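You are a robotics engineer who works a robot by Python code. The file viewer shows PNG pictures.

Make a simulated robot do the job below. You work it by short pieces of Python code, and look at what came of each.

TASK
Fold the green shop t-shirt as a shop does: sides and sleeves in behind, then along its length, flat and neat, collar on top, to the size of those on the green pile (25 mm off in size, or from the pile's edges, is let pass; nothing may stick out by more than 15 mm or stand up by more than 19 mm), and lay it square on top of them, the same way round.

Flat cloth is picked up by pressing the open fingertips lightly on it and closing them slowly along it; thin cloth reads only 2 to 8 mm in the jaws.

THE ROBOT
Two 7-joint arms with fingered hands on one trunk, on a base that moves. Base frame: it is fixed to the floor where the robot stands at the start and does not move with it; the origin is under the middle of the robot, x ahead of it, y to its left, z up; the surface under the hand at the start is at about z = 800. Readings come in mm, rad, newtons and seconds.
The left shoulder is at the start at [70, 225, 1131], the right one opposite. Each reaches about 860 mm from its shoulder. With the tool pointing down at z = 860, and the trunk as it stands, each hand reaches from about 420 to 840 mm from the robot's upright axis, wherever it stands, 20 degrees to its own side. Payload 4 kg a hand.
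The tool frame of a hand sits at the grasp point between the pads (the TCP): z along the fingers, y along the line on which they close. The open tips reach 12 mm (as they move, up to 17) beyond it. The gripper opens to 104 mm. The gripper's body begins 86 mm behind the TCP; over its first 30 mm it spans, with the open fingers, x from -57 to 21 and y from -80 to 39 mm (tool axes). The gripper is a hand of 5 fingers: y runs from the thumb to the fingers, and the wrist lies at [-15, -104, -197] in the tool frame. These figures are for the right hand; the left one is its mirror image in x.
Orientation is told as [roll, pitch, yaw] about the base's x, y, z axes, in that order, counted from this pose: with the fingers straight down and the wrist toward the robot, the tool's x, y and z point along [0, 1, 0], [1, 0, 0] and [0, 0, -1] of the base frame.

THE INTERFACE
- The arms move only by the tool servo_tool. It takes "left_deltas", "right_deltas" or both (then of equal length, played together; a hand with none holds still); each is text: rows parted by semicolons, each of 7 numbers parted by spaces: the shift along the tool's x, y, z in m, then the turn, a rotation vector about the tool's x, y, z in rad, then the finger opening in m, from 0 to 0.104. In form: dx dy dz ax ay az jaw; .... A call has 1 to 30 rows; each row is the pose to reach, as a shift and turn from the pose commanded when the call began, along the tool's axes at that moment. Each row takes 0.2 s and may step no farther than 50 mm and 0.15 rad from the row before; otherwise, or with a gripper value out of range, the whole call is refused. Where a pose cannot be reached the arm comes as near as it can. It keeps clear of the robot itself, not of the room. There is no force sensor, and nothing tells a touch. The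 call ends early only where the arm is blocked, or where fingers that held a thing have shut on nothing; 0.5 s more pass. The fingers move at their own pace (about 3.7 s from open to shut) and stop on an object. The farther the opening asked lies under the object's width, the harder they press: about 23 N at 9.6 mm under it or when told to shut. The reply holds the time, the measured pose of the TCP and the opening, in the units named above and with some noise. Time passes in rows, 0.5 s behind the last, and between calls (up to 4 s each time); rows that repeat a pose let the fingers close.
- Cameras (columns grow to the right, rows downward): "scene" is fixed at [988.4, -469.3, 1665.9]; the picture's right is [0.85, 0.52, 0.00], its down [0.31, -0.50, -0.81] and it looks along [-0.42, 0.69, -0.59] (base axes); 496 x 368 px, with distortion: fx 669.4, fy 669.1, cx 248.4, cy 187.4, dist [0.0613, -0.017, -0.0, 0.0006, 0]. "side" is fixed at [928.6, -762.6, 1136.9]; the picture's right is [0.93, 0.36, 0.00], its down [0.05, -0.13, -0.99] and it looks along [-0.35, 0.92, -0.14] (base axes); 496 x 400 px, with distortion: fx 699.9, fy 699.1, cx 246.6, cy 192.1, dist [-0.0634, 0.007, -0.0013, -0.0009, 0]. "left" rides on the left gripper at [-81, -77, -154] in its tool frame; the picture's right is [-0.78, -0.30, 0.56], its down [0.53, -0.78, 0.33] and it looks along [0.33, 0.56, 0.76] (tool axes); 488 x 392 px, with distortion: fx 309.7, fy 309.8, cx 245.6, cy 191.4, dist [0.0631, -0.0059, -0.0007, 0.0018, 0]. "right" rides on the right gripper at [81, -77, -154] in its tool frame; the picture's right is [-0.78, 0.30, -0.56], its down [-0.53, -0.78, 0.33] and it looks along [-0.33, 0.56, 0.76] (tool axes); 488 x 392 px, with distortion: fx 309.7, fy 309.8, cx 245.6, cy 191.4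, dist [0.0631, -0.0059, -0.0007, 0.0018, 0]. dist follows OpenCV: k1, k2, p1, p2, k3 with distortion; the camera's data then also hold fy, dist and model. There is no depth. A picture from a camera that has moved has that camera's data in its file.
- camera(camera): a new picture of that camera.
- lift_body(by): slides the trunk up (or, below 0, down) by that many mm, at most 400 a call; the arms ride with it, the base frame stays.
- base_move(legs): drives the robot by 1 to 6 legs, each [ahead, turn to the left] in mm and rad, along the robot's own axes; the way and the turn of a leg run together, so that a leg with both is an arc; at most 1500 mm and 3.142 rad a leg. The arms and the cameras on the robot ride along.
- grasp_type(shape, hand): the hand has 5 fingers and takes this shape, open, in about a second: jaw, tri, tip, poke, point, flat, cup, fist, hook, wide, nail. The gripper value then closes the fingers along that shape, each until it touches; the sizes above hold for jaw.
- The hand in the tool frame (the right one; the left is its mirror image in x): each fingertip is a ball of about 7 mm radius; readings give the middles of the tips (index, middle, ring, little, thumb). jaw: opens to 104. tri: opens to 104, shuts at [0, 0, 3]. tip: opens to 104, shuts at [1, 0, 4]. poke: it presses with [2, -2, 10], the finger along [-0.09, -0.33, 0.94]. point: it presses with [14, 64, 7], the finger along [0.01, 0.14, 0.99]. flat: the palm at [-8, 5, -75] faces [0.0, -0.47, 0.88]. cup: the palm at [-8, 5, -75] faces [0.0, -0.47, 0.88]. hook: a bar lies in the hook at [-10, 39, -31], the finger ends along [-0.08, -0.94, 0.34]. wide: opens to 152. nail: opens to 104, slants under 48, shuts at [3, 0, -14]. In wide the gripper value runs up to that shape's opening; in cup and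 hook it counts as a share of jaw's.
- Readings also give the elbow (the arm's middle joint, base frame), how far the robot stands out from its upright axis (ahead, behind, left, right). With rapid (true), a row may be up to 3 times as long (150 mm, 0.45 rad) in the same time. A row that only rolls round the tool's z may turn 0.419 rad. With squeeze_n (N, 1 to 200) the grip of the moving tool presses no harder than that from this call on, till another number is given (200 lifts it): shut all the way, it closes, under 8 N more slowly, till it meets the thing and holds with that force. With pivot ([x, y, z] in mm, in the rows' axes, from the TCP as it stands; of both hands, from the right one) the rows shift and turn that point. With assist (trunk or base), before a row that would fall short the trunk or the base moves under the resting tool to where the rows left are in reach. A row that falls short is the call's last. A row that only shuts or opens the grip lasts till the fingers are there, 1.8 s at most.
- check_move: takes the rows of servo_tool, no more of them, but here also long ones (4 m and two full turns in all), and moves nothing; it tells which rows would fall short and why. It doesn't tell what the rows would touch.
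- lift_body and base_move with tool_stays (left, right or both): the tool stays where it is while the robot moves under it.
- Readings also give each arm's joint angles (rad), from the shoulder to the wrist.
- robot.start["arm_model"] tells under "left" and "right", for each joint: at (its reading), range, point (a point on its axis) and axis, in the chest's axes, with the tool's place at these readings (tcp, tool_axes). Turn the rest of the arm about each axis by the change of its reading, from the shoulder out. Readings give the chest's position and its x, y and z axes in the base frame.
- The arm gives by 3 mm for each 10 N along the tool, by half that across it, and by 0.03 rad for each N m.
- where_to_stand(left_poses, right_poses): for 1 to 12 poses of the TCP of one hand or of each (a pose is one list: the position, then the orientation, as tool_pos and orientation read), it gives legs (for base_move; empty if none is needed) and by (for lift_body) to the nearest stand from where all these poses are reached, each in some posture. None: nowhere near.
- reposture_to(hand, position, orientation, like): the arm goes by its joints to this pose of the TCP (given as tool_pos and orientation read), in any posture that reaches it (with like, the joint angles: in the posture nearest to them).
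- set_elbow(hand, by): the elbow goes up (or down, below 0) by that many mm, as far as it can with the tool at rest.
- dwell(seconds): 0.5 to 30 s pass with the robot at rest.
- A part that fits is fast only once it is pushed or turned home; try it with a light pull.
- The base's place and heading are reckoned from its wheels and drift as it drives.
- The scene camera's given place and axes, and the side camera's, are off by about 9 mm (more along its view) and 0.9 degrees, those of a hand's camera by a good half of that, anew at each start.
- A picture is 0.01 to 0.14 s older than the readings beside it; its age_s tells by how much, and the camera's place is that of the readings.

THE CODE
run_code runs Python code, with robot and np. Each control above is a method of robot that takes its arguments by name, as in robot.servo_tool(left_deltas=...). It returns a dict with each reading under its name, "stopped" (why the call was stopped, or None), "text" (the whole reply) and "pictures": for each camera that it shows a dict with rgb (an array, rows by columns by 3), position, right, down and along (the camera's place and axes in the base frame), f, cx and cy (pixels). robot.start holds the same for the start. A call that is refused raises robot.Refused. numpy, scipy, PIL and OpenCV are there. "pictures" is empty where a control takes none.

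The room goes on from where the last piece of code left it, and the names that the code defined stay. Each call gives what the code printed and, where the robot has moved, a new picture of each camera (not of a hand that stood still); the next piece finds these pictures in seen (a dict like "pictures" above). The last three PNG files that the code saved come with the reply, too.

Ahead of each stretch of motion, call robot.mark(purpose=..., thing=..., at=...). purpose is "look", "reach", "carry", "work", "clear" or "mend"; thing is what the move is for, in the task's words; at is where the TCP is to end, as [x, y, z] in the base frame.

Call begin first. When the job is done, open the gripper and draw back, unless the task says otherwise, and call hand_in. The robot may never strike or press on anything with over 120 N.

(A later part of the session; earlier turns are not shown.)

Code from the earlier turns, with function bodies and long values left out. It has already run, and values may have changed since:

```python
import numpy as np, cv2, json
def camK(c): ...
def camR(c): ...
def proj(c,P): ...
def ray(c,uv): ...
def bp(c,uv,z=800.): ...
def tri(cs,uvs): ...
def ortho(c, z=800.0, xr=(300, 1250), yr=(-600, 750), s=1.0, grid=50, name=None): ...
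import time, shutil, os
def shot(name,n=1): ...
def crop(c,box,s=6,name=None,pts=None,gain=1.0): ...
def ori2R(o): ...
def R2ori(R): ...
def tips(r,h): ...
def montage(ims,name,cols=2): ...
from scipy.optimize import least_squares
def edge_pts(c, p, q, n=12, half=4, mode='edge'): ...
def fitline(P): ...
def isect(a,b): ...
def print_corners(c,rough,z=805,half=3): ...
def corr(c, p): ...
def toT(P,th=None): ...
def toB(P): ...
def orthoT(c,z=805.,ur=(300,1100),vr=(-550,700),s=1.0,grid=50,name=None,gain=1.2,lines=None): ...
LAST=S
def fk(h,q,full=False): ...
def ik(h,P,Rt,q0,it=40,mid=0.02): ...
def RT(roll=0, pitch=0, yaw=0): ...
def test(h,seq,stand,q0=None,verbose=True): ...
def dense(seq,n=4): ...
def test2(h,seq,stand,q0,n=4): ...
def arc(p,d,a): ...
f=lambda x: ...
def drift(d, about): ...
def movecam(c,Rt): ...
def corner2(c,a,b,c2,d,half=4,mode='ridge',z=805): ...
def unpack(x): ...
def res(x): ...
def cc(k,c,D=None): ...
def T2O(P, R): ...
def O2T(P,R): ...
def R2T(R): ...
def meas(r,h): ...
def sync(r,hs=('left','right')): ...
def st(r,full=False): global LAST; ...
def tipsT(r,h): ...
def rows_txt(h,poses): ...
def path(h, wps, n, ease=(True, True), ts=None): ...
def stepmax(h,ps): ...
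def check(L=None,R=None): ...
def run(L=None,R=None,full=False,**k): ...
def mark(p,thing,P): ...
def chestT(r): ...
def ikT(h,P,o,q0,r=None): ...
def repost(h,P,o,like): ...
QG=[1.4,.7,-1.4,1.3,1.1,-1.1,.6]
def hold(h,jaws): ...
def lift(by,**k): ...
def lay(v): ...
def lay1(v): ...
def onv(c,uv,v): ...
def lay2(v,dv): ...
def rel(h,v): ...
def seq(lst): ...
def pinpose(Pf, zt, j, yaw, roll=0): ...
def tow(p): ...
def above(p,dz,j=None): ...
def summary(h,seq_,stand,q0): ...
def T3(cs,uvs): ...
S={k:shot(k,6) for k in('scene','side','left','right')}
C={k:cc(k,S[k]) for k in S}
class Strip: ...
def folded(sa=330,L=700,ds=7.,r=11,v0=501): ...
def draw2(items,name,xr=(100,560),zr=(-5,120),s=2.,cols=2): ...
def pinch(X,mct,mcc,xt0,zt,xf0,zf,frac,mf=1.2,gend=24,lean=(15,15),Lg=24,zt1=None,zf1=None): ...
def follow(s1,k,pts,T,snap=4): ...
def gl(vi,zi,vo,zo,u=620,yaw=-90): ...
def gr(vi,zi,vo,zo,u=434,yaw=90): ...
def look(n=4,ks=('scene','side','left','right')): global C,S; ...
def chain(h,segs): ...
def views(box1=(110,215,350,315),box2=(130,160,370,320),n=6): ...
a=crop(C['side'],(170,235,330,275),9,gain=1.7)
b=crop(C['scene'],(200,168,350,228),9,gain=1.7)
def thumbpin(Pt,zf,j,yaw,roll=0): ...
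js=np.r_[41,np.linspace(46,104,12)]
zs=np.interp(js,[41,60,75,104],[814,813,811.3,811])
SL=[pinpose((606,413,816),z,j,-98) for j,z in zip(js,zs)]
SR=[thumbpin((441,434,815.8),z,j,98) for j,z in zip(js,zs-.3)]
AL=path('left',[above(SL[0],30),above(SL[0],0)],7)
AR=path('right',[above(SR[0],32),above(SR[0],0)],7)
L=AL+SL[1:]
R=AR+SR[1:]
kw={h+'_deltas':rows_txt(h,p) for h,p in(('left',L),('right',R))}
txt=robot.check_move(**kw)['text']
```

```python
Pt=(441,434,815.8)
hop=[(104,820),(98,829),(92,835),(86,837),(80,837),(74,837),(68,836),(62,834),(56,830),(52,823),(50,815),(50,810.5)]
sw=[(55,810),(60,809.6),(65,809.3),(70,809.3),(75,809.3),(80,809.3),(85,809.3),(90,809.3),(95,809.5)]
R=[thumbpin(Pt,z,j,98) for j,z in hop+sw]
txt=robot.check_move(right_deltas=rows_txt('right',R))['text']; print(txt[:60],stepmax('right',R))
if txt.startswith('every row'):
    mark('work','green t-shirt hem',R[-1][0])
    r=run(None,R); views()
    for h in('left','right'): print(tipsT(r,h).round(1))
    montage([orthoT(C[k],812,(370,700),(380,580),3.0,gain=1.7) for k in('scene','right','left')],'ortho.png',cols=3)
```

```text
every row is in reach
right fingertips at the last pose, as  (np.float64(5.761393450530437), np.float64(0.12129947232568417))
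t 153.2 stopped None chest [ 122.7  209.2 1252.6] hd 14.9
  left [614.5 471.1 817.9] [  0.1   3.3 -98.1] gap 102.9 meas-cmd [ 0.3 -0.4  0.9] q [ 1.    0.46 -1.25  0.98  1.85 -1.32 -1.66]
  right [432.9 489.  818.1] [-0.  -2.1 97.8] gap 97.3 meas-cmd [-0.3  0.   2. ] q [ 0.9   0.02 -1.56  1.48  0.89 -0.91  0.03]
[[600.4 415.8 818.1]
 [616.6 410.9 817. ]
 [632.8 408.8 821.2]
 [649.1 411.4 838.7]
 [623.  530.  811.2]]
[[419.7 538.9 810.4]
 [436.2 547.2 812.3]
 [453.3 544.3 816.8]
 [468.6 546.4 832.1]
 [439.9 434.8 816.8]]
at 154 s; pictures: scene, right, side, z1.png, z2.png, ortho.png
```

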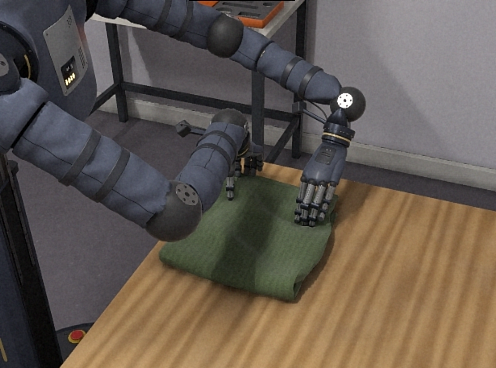

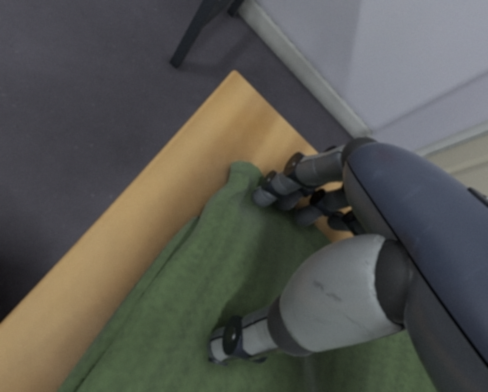

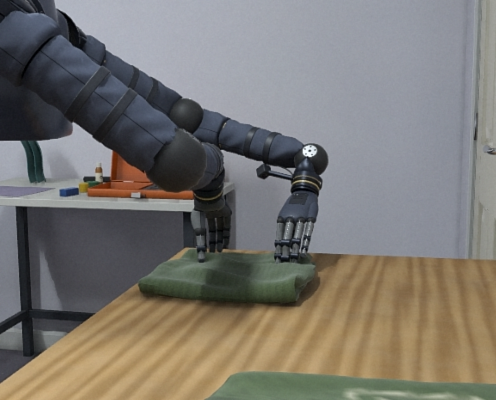

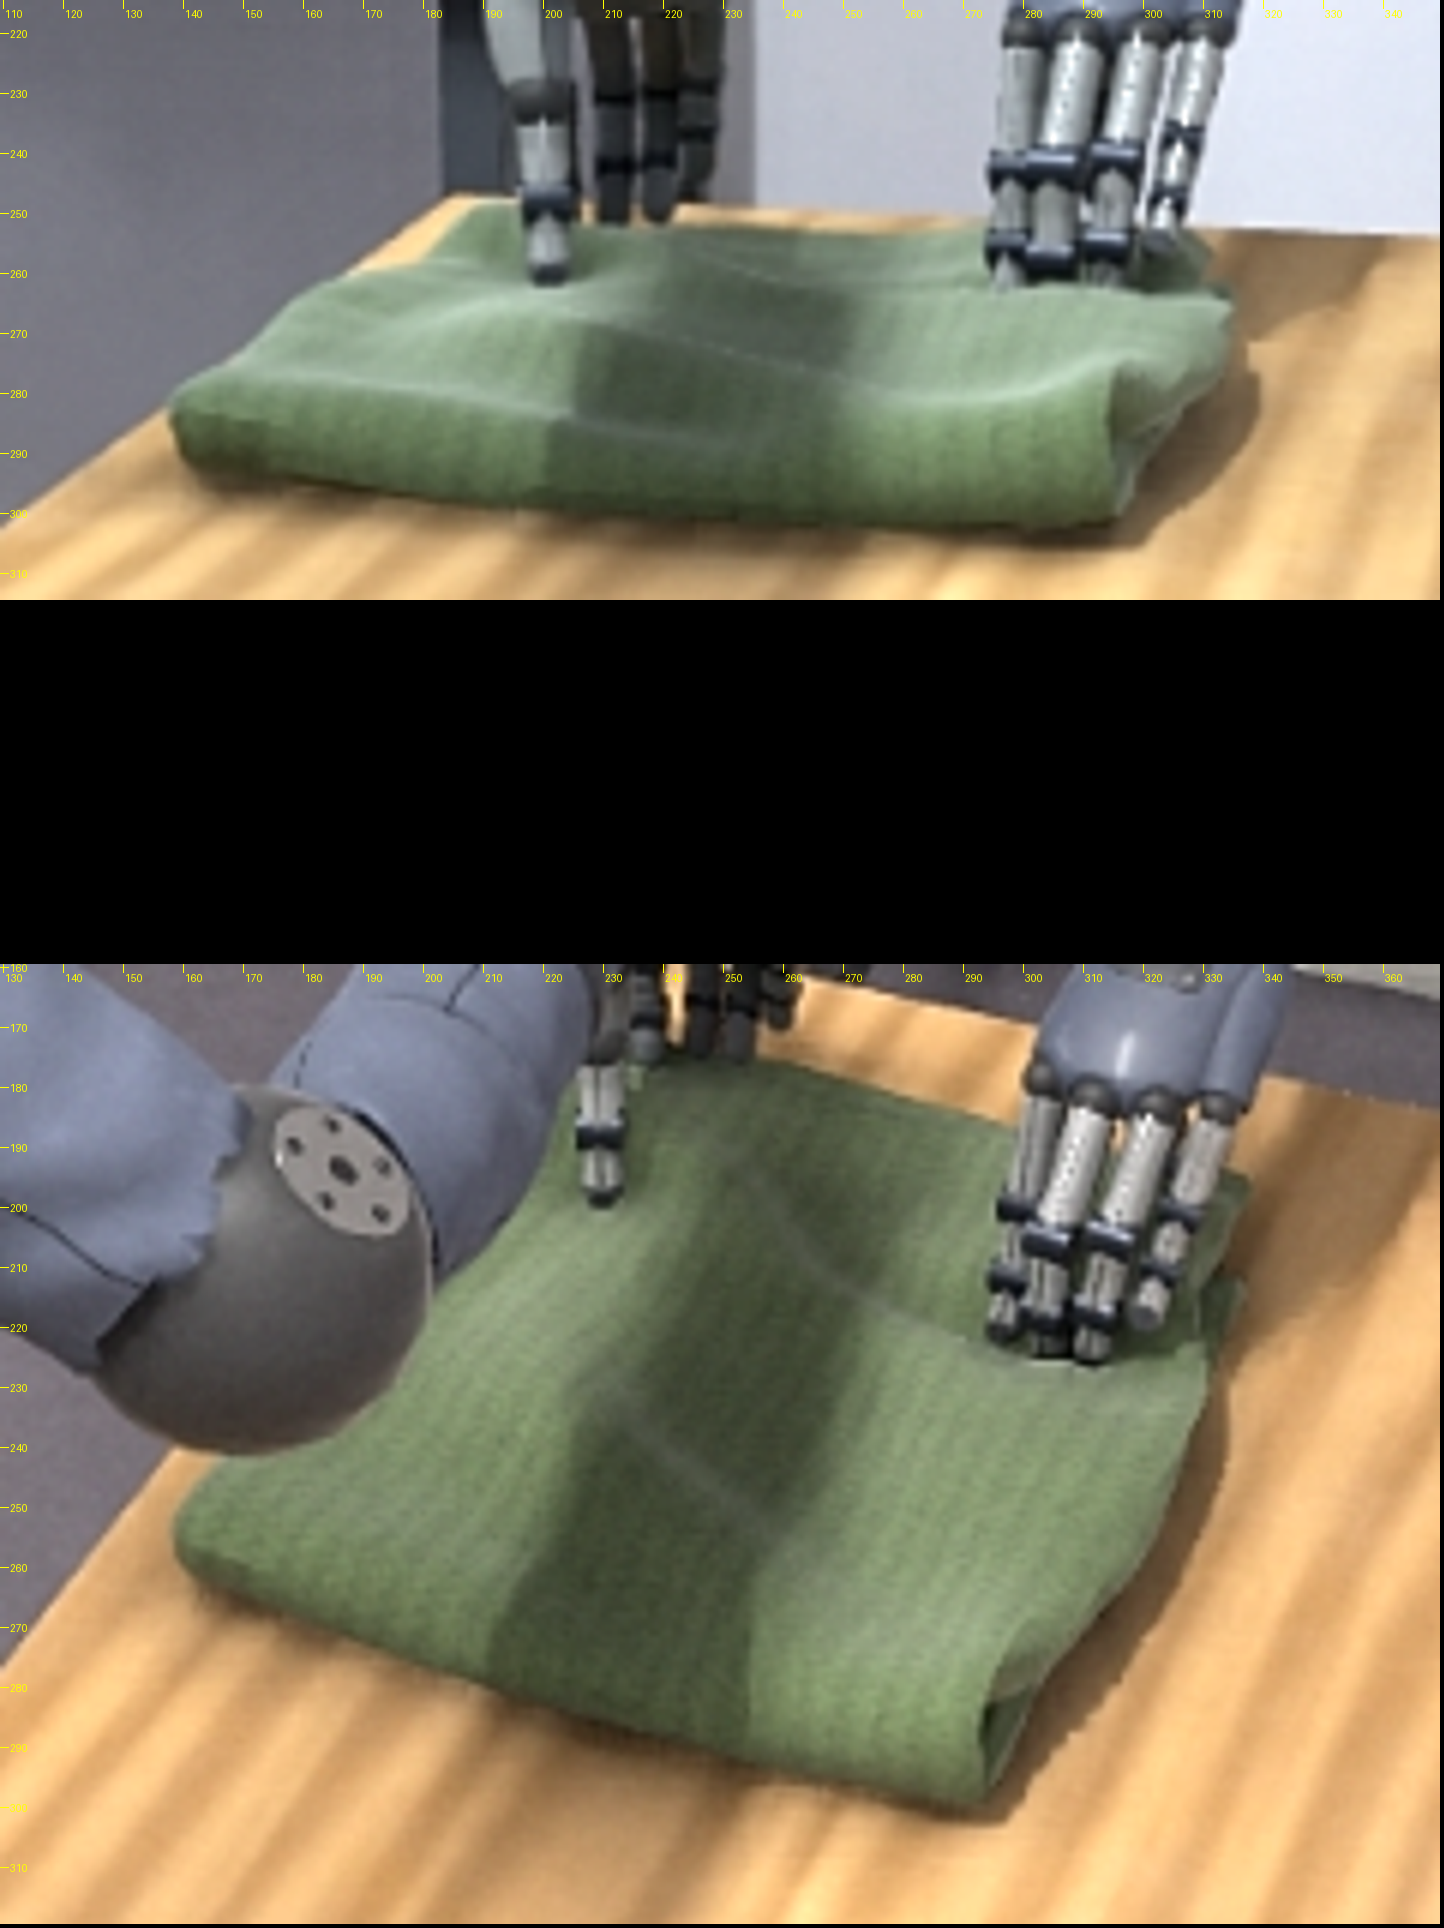

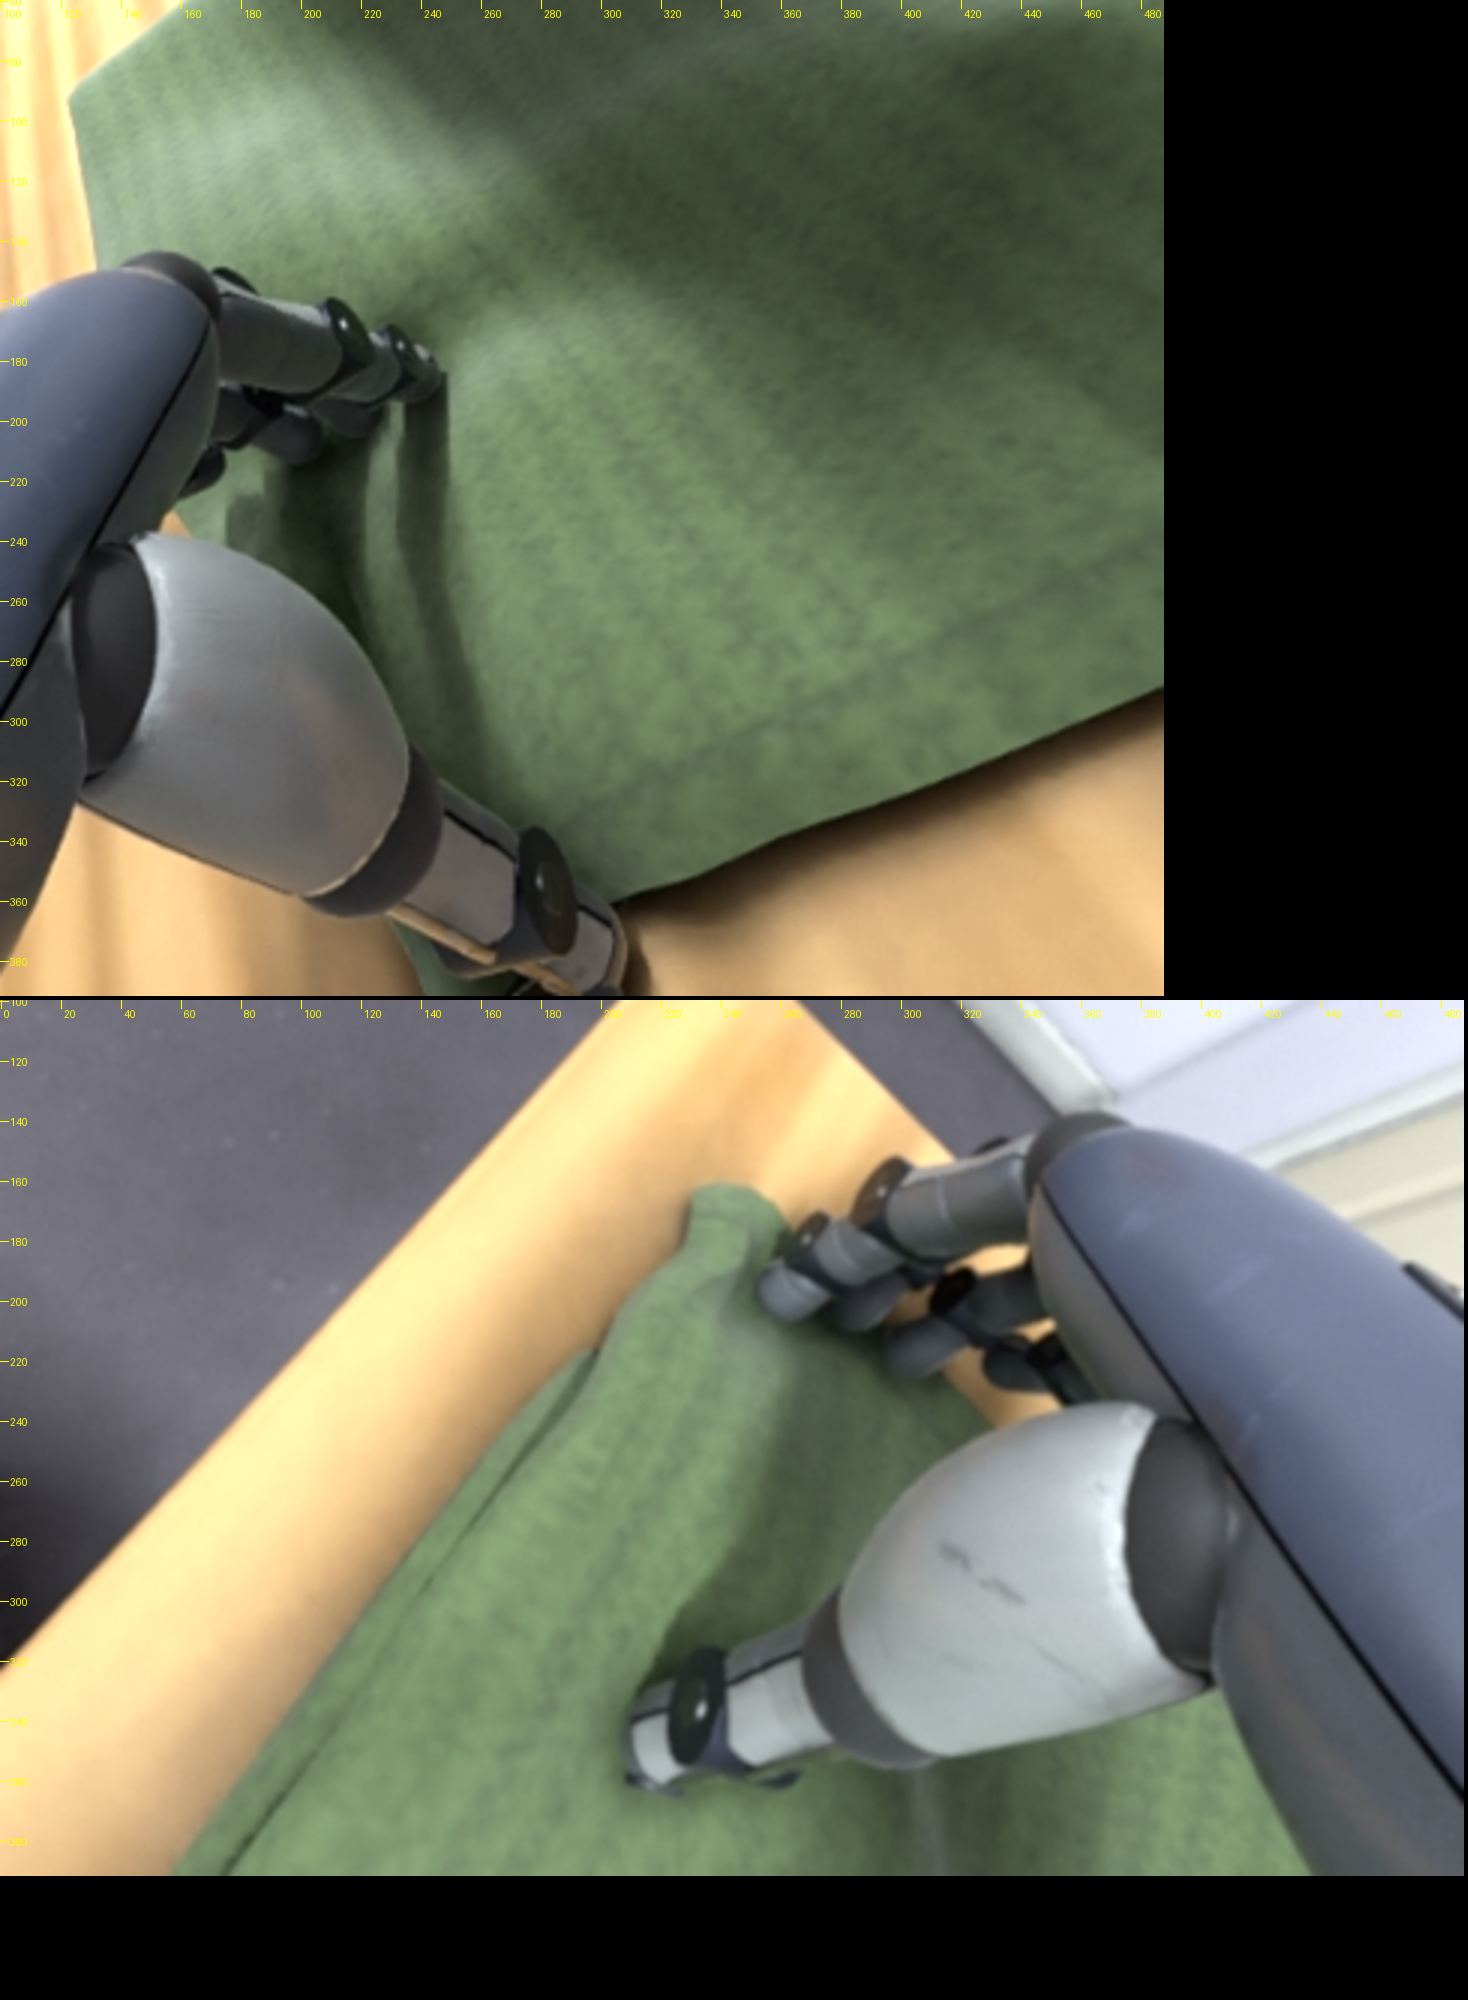

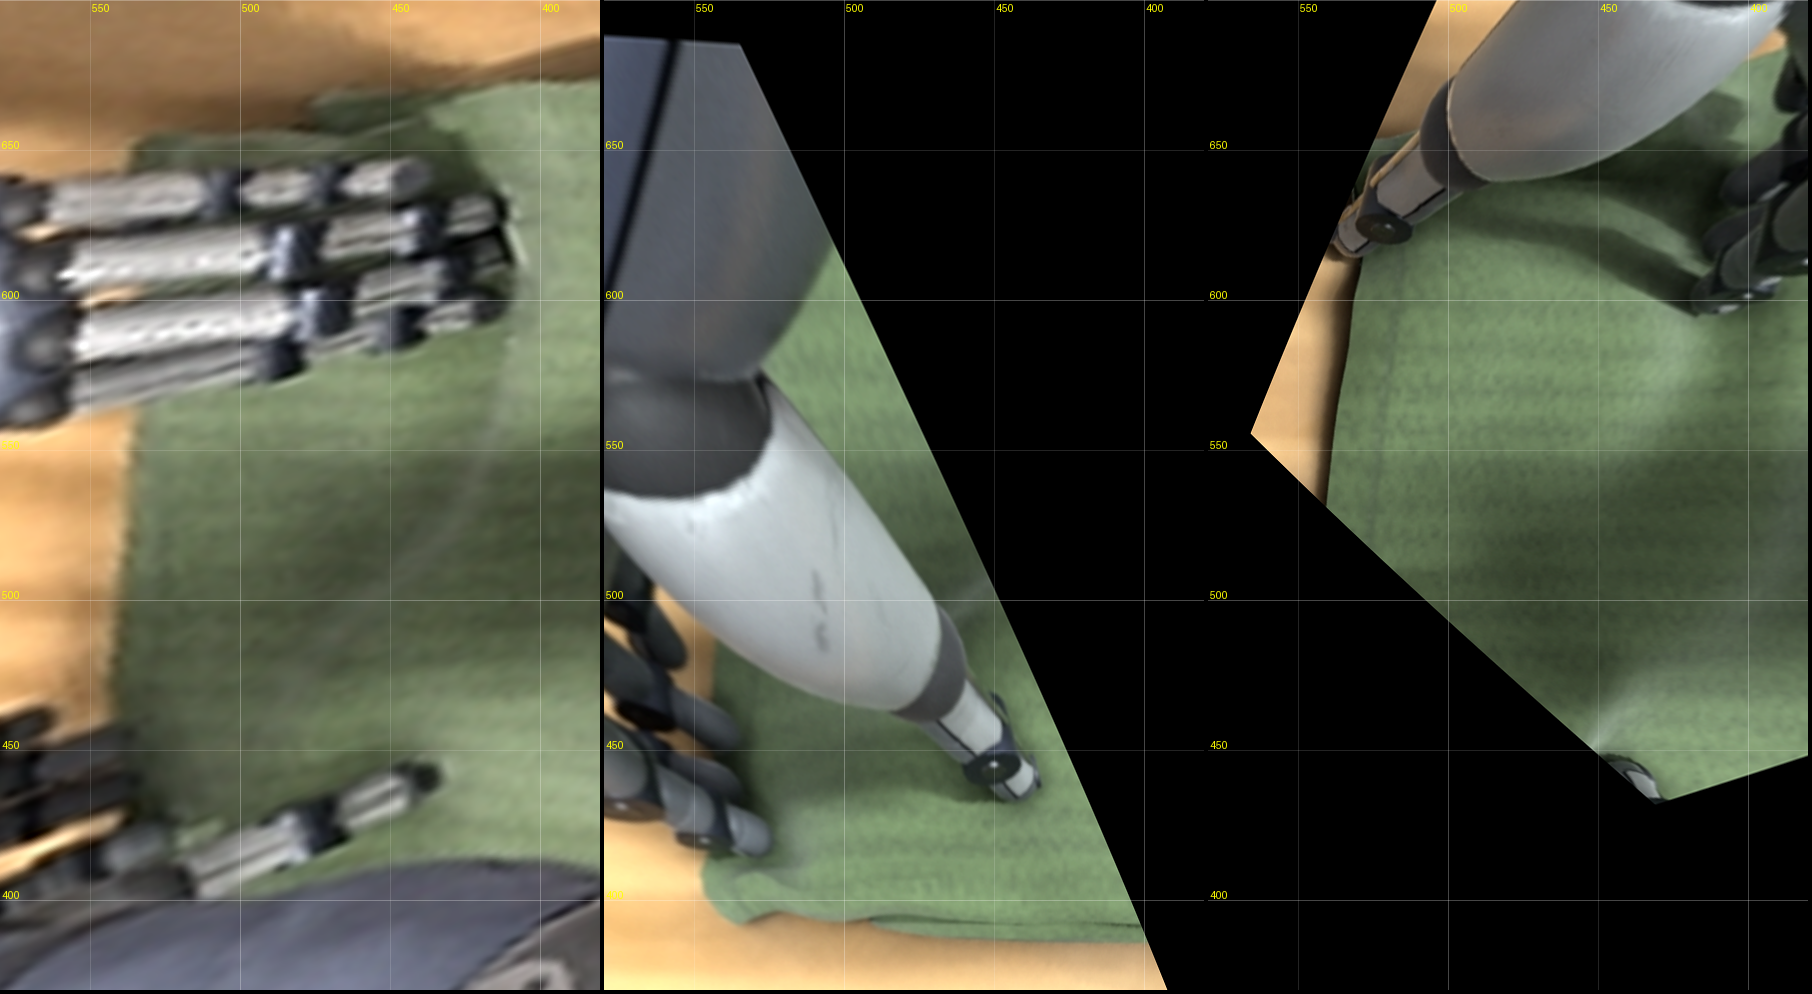

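```python
TOE=10; ROLL=4; HS=95
def pair(c,yaw,pitch=0,hs=None):
    hs=HS if hs is None else hs; a=np.radians(yaw); l=np.array([-np.sin(a),np.cos(a),0])
    return {'left':(np.array(c,float)+l*hs,(-ROLL,pitch,yaw-TOE)),'right':(np.array(c,float)-l*hs,(ROLL,pitch,yaw+TOE))}
def score(seqc,stand,q0=None,n=2):
    out={}
    for h in('left','right'):
        s=[pair(*x)[h] for x in seqc]; s=[(tuple(p),o) for p,o in s]
        o=test(h,dense(s,n) if len(s)>1 else s,stand,QG if q0 is None else q0[h],False)
        out[h]=(round(max(x[1] for x in o)),round(float(min(x[3] for x in o)),2),o[-1][0])
    return out
t0=time.time()
print('lay')
for u0,v0,hd in((170,-230,-4),(200,-215,-5),(230,-200,-7)):
  for zc in (1070,1150,1250):
    for p0,p1 in((0,0),(0,-15),(20,-15)):
        o=score([((600,-304,1185),1.8,p0),((760,-300,1020),1.8,(p0+p1)/2),((935,-294,858),1.8,p1)],(u0,v0,hd,zc))
        print(u0,zc,p0,p1,[o[h][:2] for h in o])
print(time.time()-t0)
```

```text
lay
170 1070 0 0 [(0, 0.33), (0, 0.36)]
170 1070 0 -15 [(11, 0.02), (115, 0.02)]
170 1070 20 -15 [(11, 0.02), (69, 0.32)]
170 1150 0 0 [(0, 0.4), (0, 0.45)]
170 1150 0 -15 [(28, 0.02), (46, 0.32)]
170 1150 20 -15 [(41, 0.21), (128, 0.18)]
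170 1250 0 0 [(0, 0.28), (44, 0.02)]
170 1250 0 -15 [(61, 0.28), (64, 0.02)]
170 1250 20 -15 [(166, 0.02), (65, 0.02)]
200 1070 0 0 [(0, 0.32), (0, 0.34)]
200 1070 0 -15 [(0, 0.32), (4, 0.17)]
200 1070 20 -15 [(0, 0.35), (4, 0.17)]
200 1150 0 0 [(0, 0.39), (0, 0.38)]
200 1150 0 -15 [(0, 0.39), (11, 0.02)]
200 1150 20 -15 [(0, 0.17), (12, 0.11)]
200 1250 0 0 [(0, 0.21), (0, 0.18)]
200 1250 0 -15 [(3, 0.13), (171, 0.18)]
200 1250 20 -15 [(10, 0.02), (106, 0.02)]
230 1070 0 0 [(0, 0.3), (0, 0.33)]
230 1070 0 -15 [(0, 0.3), (0, 0.33)]
230 1070 20 -15 [(0, 0.32), (0, 0.28)]
230 1150 0 0 [(0, 0.36), (0, 0.33)]
230 1150 0 -15 [(0, 0.36), (0, 0.33)]
230 1150 20 -15 [(0, 0.13), (0, 0.06)]
230 1250 0 0 [(0, 0.15), (0, 0.11)]
230 1250 0 -15 [(0, 0.15), (7, 0.11)]
230 1250 20 -15 [(24, 0.02), (61, 0.02)]
9.72012734413147
at 154 s; pictures: none, as the robot has not moved
```

```python
U0,V0=225,-200
def rel2T(x,y,st_): a=np.radians(st_[2]); return st_[0]+x*np.cos(a)-y*np.sin(a), st_[1]+x*np.sin(a)+y*np.cos(a)
def T2rel(u,v,st_): a=np.radians(st_[2]); du,dv=u-st_[0],v-st_[1]; return du*np.cos(a)+dv*np.sin(a),-du*np.sin(a)+dv*np.cos(a)
x,y=T2rel(600,-304,(U0,V0,-7)); print(x,y)
for hd in (45,52,60):
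  for zc in (1130,1180):
    sg=(U0,V0,hd,zc); u,v=rel2T(x,y,sg); yw=hd+8.8
    o=score([((528,220,900),90,0),((528,220,822),90,0),((528,198,822),90,0),((522,195,950),88,0),((u,v,1190),yw,0)],sg)
    o1=score([((528,220,822),90,0)],sg)
    print(hd,zc,round(u),round(v),[o[h][:2] for h in o],[o1[h][2].round(2) for h in o])
T3(['scene','side'],[(258,47),(231,186)])
print(toT(bp(C['scene'],[(258,160),(122,121),(299,190)],0)).round())
montage([crop(C['scene'],(0,0,496,200),3),crop(C['side'],(0,100,496,300),3)],'z1.png',cols=1)
```

```text
384.8792185796311 -57.52379599376718
45 1130 538 31 [(0, 0.14), (0, 0.4)] [array([ 1.09,  0.7 , -1.47,  2.24,  0.54, -1.89,  2.03]), array([ 1.21,  0.41, -1.38,  1.45,  1.27, -0.92,  0.06])]
45 1180 538 31 [(0, 0.12), (0, 0.28)] [array([ 0.85,  0.68, -1.36,  2.17,  0.33, -1.84,  1.92]), array([ 1.13,  0.39, -1.4 ,  1.38,  1.23, -0.84,  0.02])]
52 1130 507 68 [(0, 0.18), (0, 0.4)] [array([ 1.12,  0.55, -1.5 ,  2.14,  0.54, -1.86,  1.96]), array([ 1.19,  0.6 , -1.37,  1.59,  1.23, -0.91,  0.15])]
52 1180 507 68 [(0, 0.15), (0, 0.28)] [array([ 0.9 ,  0.54, -1.4 ,  2.07,  0.33, -1.82,  1.86]), array([ 1.11,  0.57, -1.39,  1.52,  1.19, -0.83,  0.12])]
60 1130 467 105 [(0, 0.23), (0, 0.39)] [array([ 1.15,  0.39, -1.52,  2.03,  0.54, -1.81,  1.89]), array([ 1.15,  0.82, -1.35,  1.73,  1.2 , -0.88,  0.24])]
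60 1180 467 105 [(0, 0.2), (0, 0.28)] [array([ 0.93,  0.38, -1.43,  1.96,  0.33, -1.77,  1.77]), array([ 1.07,  0.79, -1.37,  1.66,  1.14, -0.79,  0.22])]
[353.9 936.3 920.9] [[13.9, 7.2], [-13.9, -6.2]]
[[   5. 1754.    0.]
 [-750. 1838.    0.]
 [ 250. 1600.    0.]]
at 154 s; pictures: z1.png
```

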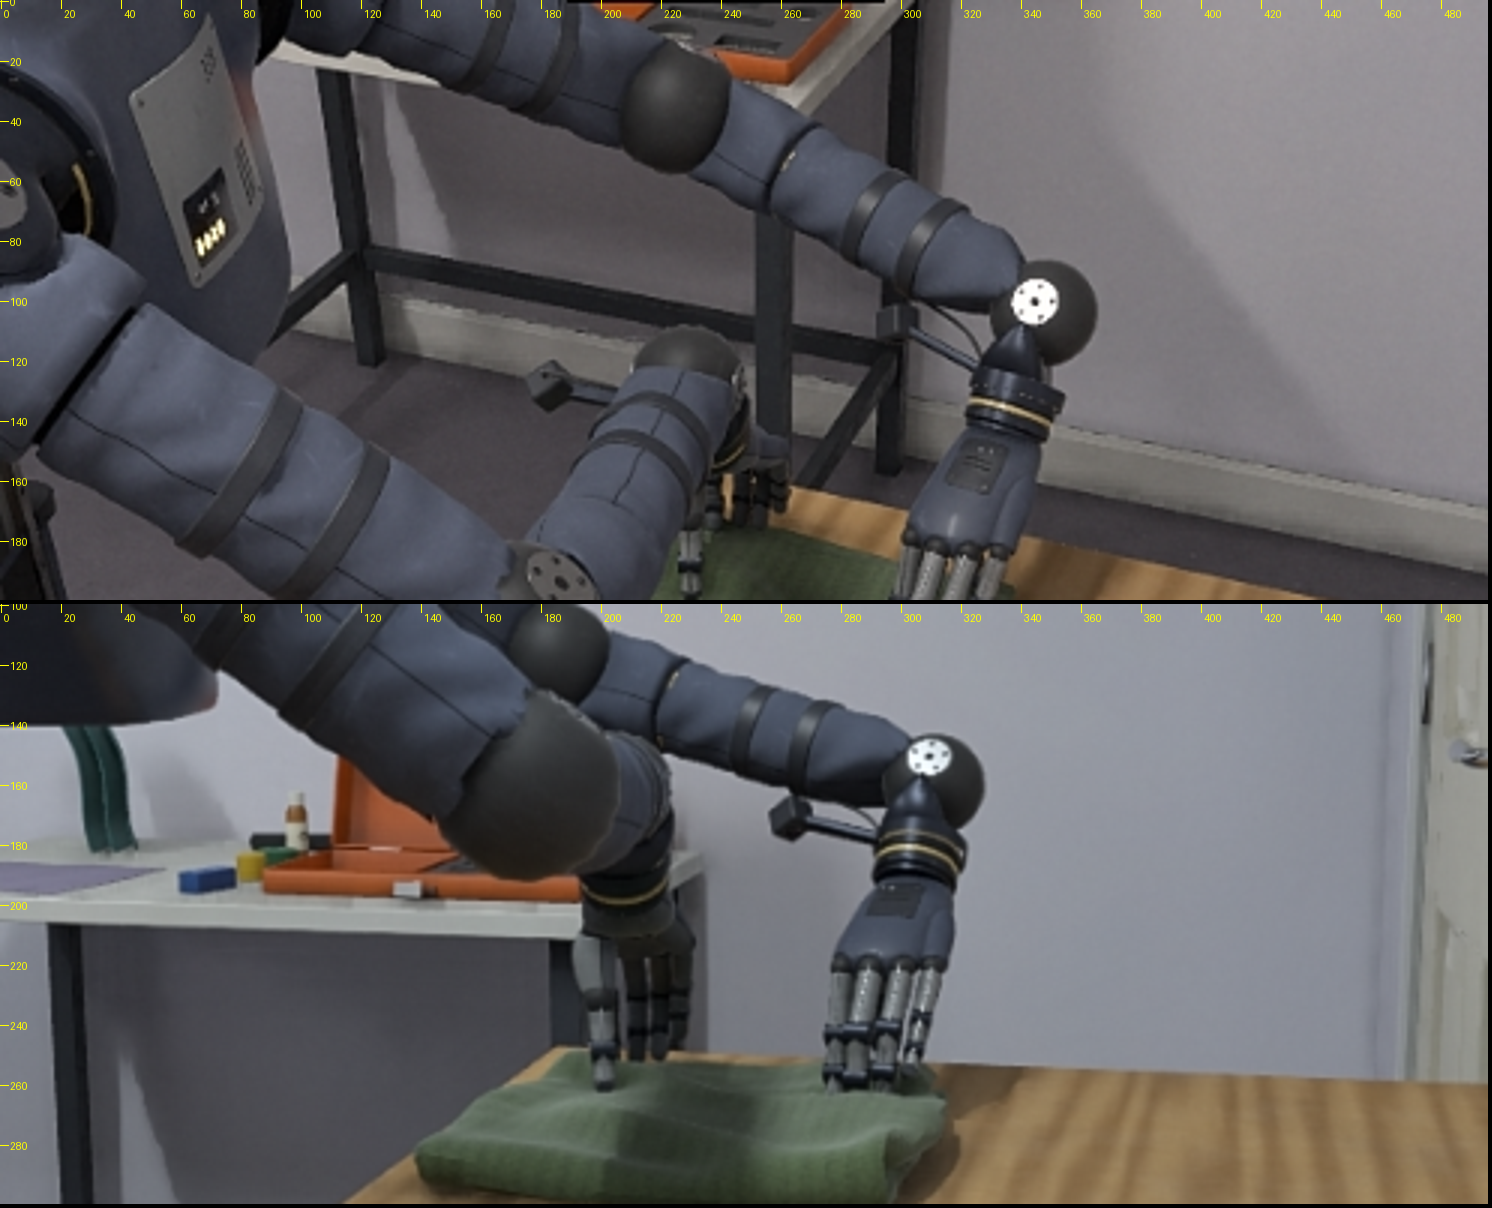

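```python
SG=(225,-200,62); SN=(123,209.5,14.9)
x,y=T2rel(528,222,SG); u,v=rel2T(x,y,SN); RDY=pair((u,v,1012),90-62+14.9,8); print(x,y,RDY)
L=path('left',[((614.5,471,845),(0,3,-96),100),((622,462,925),(0,4,-55),88),((600,410,990),(-2,6,0),70),(RDY['left'][0],RDY['left'][1],58)],26,ts=[.13,.4,.72,1])
R=path('right',[((433,489,846),(0,-2,98),94),((455,370,925),(1,0,88),80),((570,235,990),(3,5,68),66),(RDY['right'][0],RDY['right'][1],58)],26,ts=[.13,.4,.72,1])
check(L,R)
for h,ps in(('left',L),('right',R)):
    o=test(h,[(p[0],R2T(p[1])) for p in ps],(*SN,1253),LAST[h+'_joint angles'],False); print([round(float(x[3]),2) for x in o],o[-1][0].round(2))
def parts(h,p):
    s=1 if h=='right' else -1
    return np.array([p[0]+p[1]@np.array(q)*1.0 for q in([s*81,-77,-154],[s*-15,-104,-197],[s*-15,-30,-100],[s*-20,40,-30],[0,-50,-20])])
print([round(np.linalg.norm(parts('left',a)[:,None]-parts('right',b)[None],axis=2).min()) for a,b in zip(L,R)])
def drive(p,legs):
    p=np.array([p[0],p[1],np.radians(p[2])])
    for d,a in legs: p=arc(p,d,a)
    return np.array([p[0],p[1],np.degrees(p[2])])
f=lambda z:drive(SN,[(0,z[0]),(z[1],0),(-140,z[2])])-np.array(SG)
z=least_squares(f,[1.6,-300,-.8]).x; LEGS=[[0,float(z[0])],[float(z[1]),0],[-140,float(z[2])]]; print(LEGS,drive(SN,LEGS[:1]),drive(SN,LEGS[:2]),drive(SN,LEGS))
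```

```text
514.8537677105921 -69.41612114060891 {'left': (array([ 573.723,  344.395, 1012.   ]), (-4, 8, 32.9)), 'right': (array([ 703.06 ,  205.212, 1012.   ]), (4, 8, 52.9))}
left 26 rows, max step 14.2 mm 0.146 rad
right 26 rows, max step 29.1 mm 0.053 rad
every row is in reach
left fingertips at the last pose, as now bent (base frame): [[559.0, 471.0, 1018.0], [549.0, 485.0, 1016.0], [538.0, 497.0, 1019.0], [521.0, 505.0, 1035.0], [469.0, 397.0, 1002.0]]
right fingertips at the last pose, as now bent (base frame): [[678.0, 364.0, 1013.0], [697.0, 363.0, 1014.0], [709.0, 350.0, 1016.0], [723.0, 342.0, 1030.0], [641.0, 281.0, 1000.0]]
[0.65, 0.63, 0.62, 0.62, 0.63, 0.66, 0.72, 0.79, 0.87, 0.93, 0.87, 0.79, 0.7, 0.62, 0.55, 0.49, 0.44, 0.41, 0.39, 0.38, 0.37, 0.31, 0.27, 0.27, 0.27, 0.28] [ 1.62  0.28 -1.83  2.1   0.8  -1.73  2.18]
[0.42, 0.42, 0.42, 0.42, 0.43, 0.47, 0.53, 0.6, 0.58, 0.5, 0.43, 0.37, 0.32, 0.29, 0.27, 0.27, 0.29, 0.31, 0.34, 0.38, 0.43, 0.48, 0.53, 0.58, 0.62, 0.63] [ 1.01  0.91 -1.04  1.88  1.17 -0.95  0.23]
[147, 147, 146, 144, 142, 142, 144, 146, 145, 145, 145, 144, 145, 145, 147, 150, 155, 160, 146, 132, 117, 104, 94, 88, 86, 86]
[[0, 1.6904962704832933], [-295.08225273997147, 0], [-140, -0.8684461927939641]] [123.    209.5   111.758] [232.385 -64.559 111.758] [ 225. -200.   62.]
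at 154 s; pictures: scene, side
```

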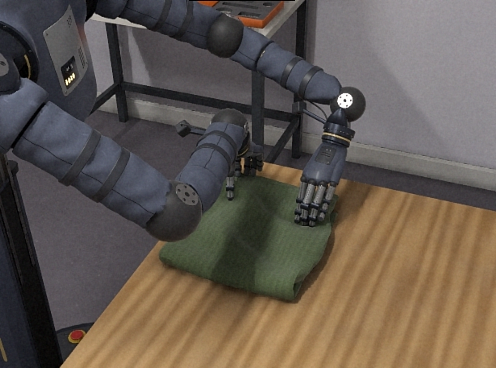

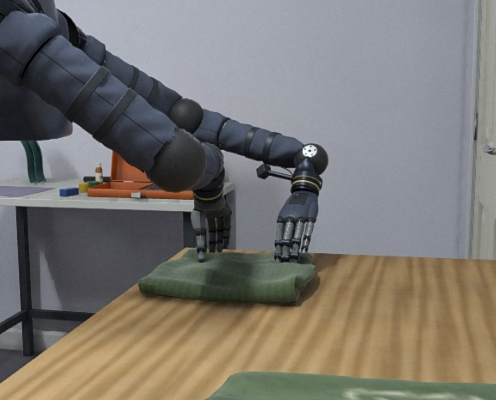

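```python
SG=(150,-240,55)
print(drive(SG,[(88,np.radians(-62))]))
x,y=T2rel(528,222,SG); u,v=rel2T(x,y,SN); RDY=pair((u,v,1012),90-55+14.9,8); print(x,y,RDY)
L=path('left',[((614.5,471,845),(0,3,-96),100),((628,458,925),(0,4,-53),88),((640,400,990),(-2,6,4),70),(RDY['left'][0],RDY['left'][1],58)],27,ts=[.12,.39,.72,1])
R=path('right',[((433,489,846),(0,-2,98),94),((470,370,925),(1,0,90),80),((620,235,990),(3,5,72),66),(RDY['right'][0],RDY['right'][1],58)],27,ts=[.12,.39,.72,1])
print([round(np.linalg.norm(parts('left',a)[:,None]-parts('right',b)[None],axis=2).min()) for a,b in zip(L,R)])
f=lambda z:drive(SN,[(0,z[0]),(z[1],0),(-140,z[2])])-np.array(SG)
z=least_squares(f,[1.6,-300,-.8]).x; LEGS=[[0,float(z[0])],[float(z[1]),0],[-140,float(z[2])]]; print(LEGS,drive(SN,LEGS[:1]),drive(SN,LEGS[:2]),drive(SN,LEGS))
x2,y2=T2rel(600,-304,(225,-204,-7)); u,v=rel2T(x2,y2,SG)
o=score([((528,220,900),90,8),((528,220,822),90,10),((528,198,822),90,10),((522,195,950),88,5),((u,v,1190),63.8,0)],(*SG,1143)); print(u,v,[o[h][:2] for h in o])
kw={h+'_deltas':rows_txt(h,p) for h,p in(('left',L),('right',R))}
txt=robot.check_move(**kw)['text']; print(txt[:60],stepmax('left',L),stepmax('right',R))
if txt.startswith('every row') and stepmax('left',L)[1]<.15:
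    mark('clear','green t-shirt hem',RDY['right'][0])
    r=run(L,R); look(8)
    montage([orthoT(C[k],812,(330,730),(120,600),2.0,gain=1.4) for k in('scene','right','left')],'ortho.png',cols=2)
```

```text
[ 226.527 -205.928   -7.   ]
595.2601374022097 -44.64715914705556 {'left': (array([ 637.058,  380.607, 1012.   ]), (-4, 8, 39.9)), 'right': (array([ 782.393,  258.223, 1012.   ]), (4, 8, 59.9))}
[147, 146, 146, 144, 142, 141, 141, 143, 141, 140, 139, 136, 134, 134, 135, 139, 143, 146, 146, 131, 116, 104, 94, 87, 85, 85, 86]
[[0, 1.487194410434998], [-321.2818740502411, 0], [-140, -0.7873173803852717]] [123.   209.5  100.11] [ 179.397 -106.793  100.11 ] [ 150. -240.   55.]
414.34659533060176 44.15819104350854 [(0, 0.16), (0, 0.37)]
every row is in reach
left fingertips at the last pose, as n (np.float64(13.756208378201979), np.float64(0.14675307003260138)) (np.float64(31.051176658461106), np.float64(0.04579851464655086))
t 159.4 stopped None chest [ 123.1  209.7 1252.5] hd 14.9
  left [ 636.6  380.8 1011.9] [-4.3  8.  40.1] gap 60.3 meas-cmd [-0.4  0.2 -0.1] q [ 1.09  0.29 -1.24  1.89  0.34 -1.95  1.63]
  right [ 782.   257.8 1011. ] [ 4.4  7.9 59.9] gap 58.1 meas-cmd [-0.4 -0.4 -1. ] q [ 1.19  0.66 -1.16  1.41  1.43 -0.92 -0.14]
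at 159 s; pictures: scene, right, left, side, ortho.png
```

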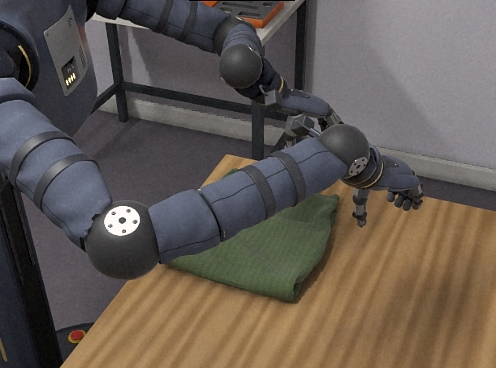

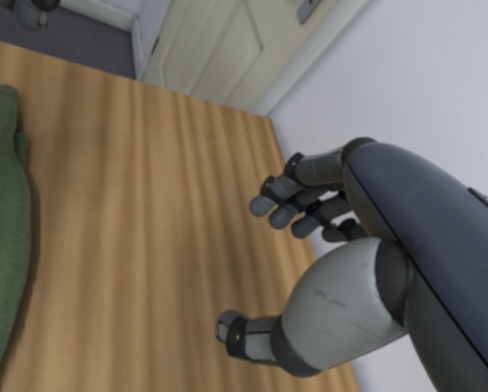

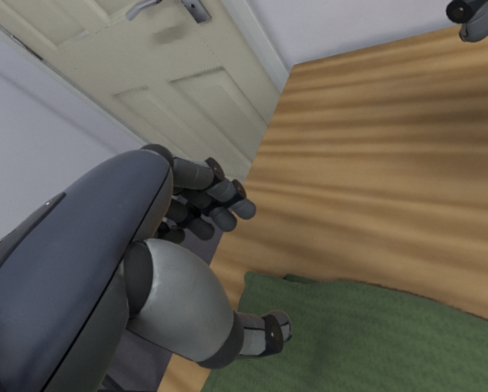

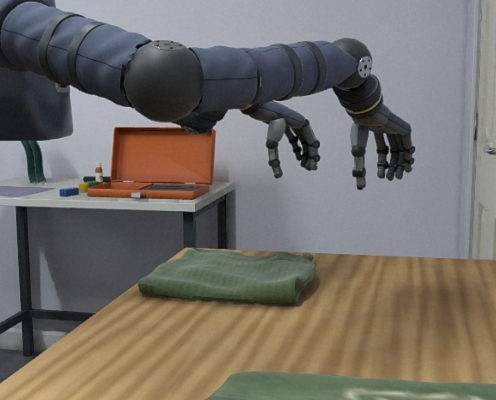

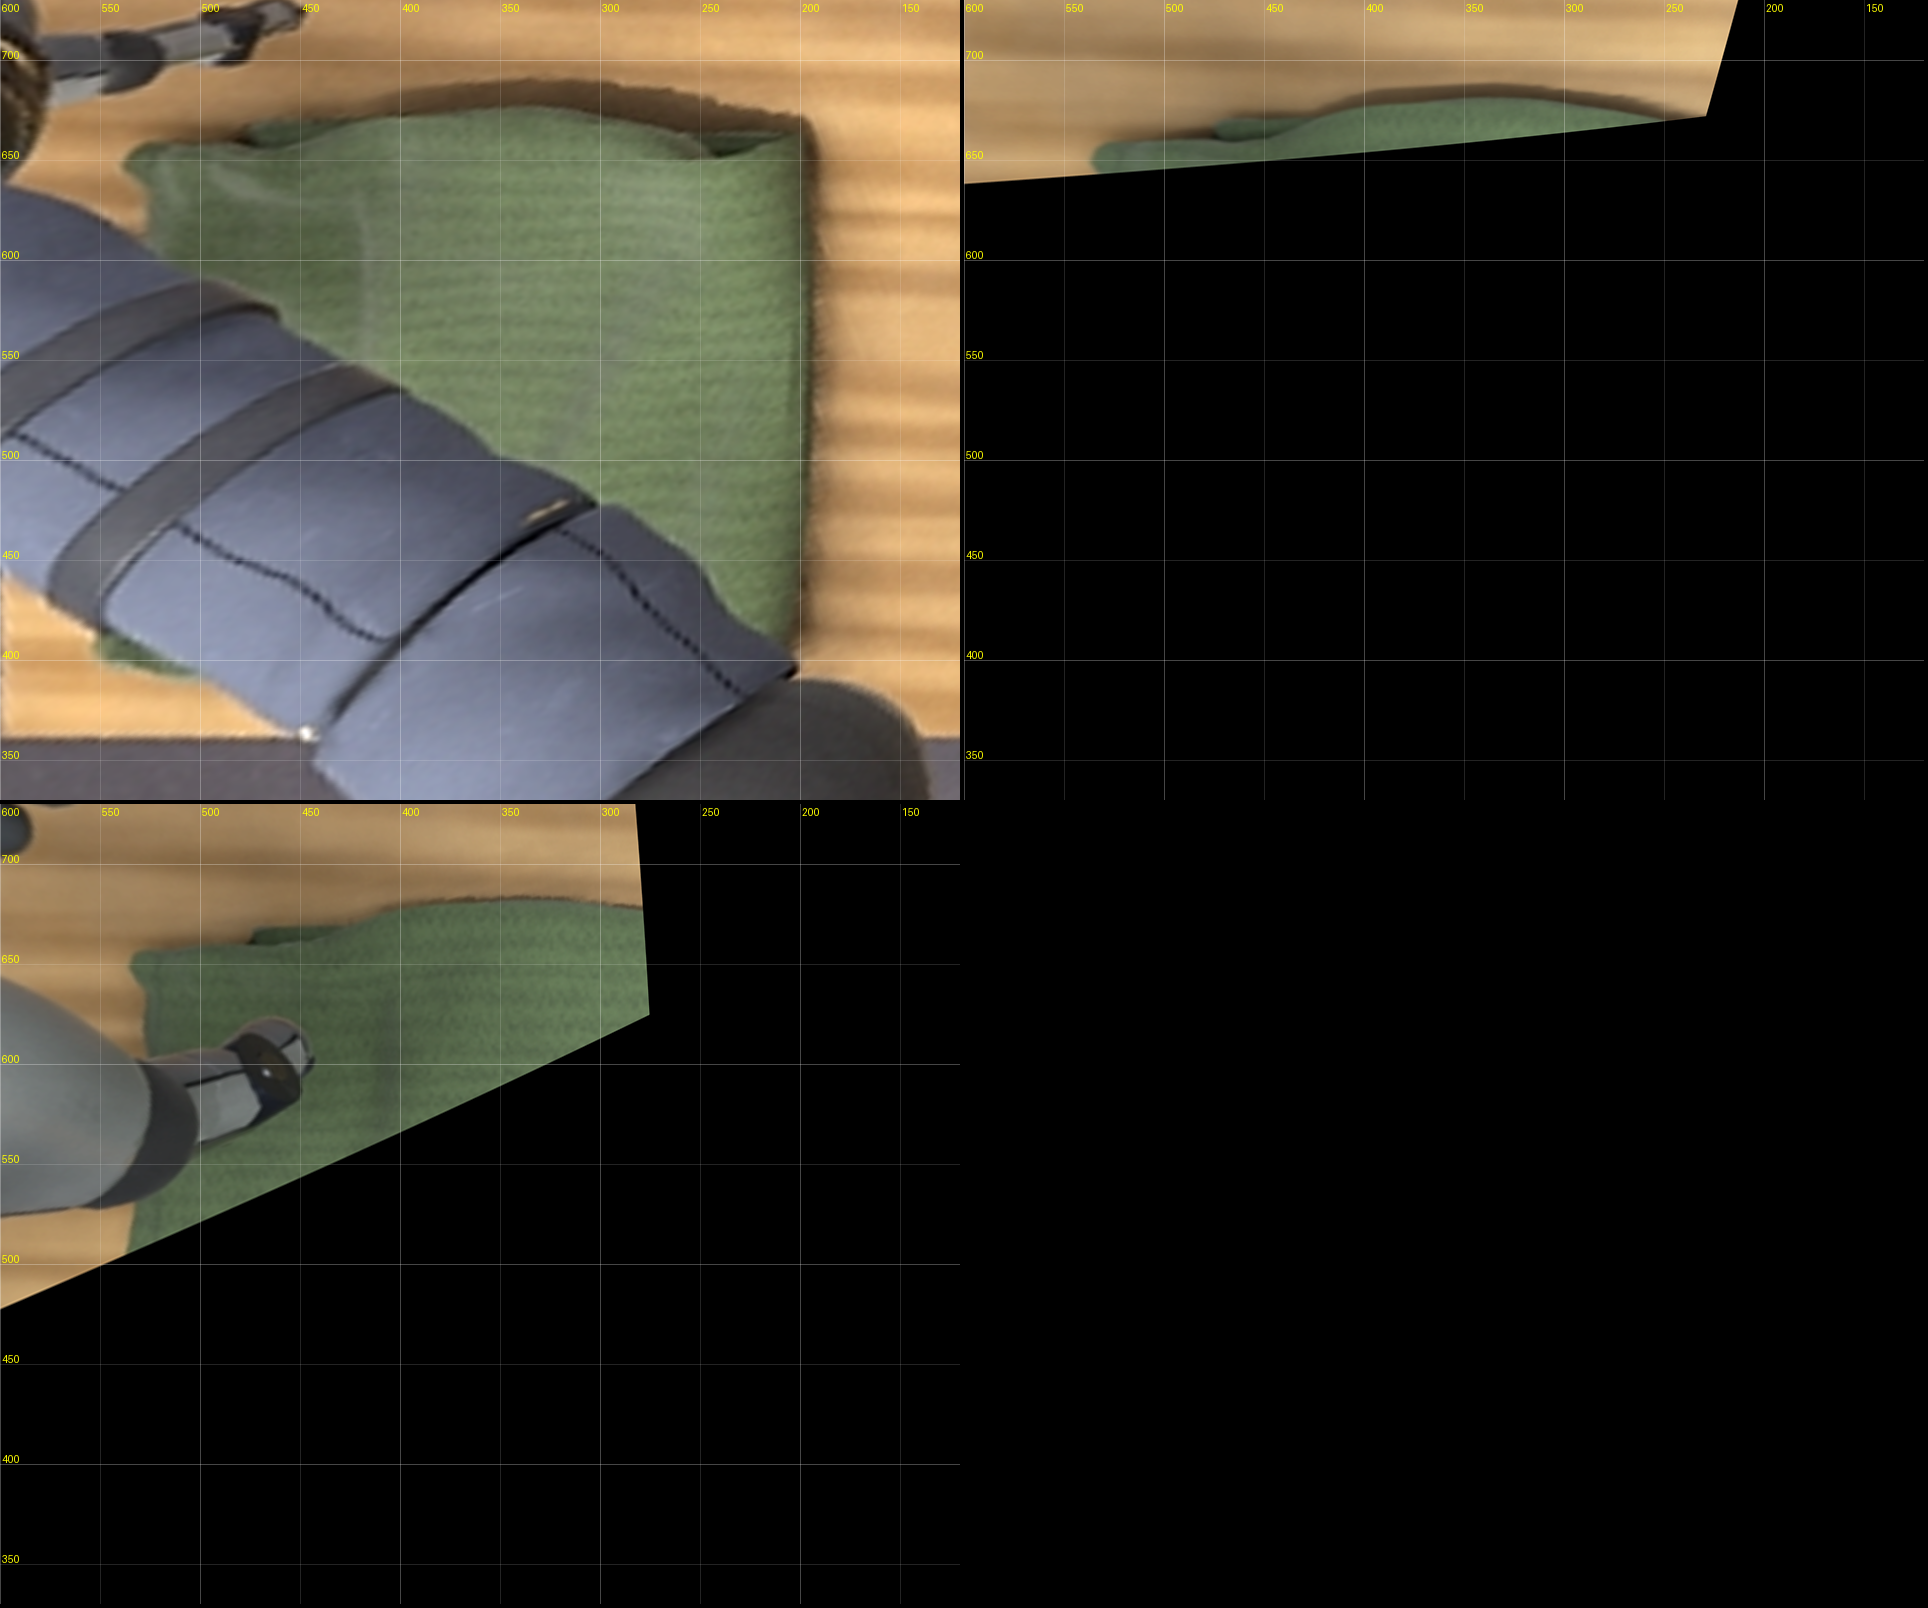

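```python
for h in('left','right'): print(h,'elbow',O2T(LAST[h+'_elbow'],np.eye(3))[0].round())
S8=dict(S); C8=dict(C); R8=LAST
mark('reach','green t-shirt fold',[623,222,1012])
r=robot.base_move(legs=LEGS); sync(r); st(r); print(r['text'][:300])
look(8)
montage([orthoT(C[k],812,(330,730),(120,600),2.0,gain=1.4) for k in('scene','right','left')],'ortho.png',cols=2)
```

```text
left elbow [ 393.  592. 1109.]
right elbow [ 543. -107. 1160.]
t 167.7 stopped None chest [ 147.6 -250.9 1252.5] hd 54.5
  left [ 437.1  206.6 1012.7] [-4.2  8.  79.2] gap 60.3 meas-cmd [0. 0. 0.] q [ 1.09  0.29 -1.24  1.89  0.34 -1.95  1.63]
  right [ 627.   203.3 1011.5] [ 4.4  8.  99.1] gap 58.1 meas-cmd [0. 0. 0.] q [ 1.19  0.66 -1.16  1.42  1.42 -0.92 -0.14]
t: 167.7
left_tool_pos: [400.9, 278.6, 1012.7]
left_orientation: [-0.073, -0.14, 1.55]
left_finger_gap: 60.3
left_shape: jaw
left_fingertips: [[-5.6, 37.0, 4.1], [10.8, 35.8, 4.3], [27.3, 37.4, 0.0], [43.2, 38.7, -12.2], [0.7, -37.0, 3.6]]
left_joint angles: [1.087, 0.288, -1.241, 1.887, 0.335, -1.9
at 168 s; pictures: scene, right, left, side, ortho.png
```

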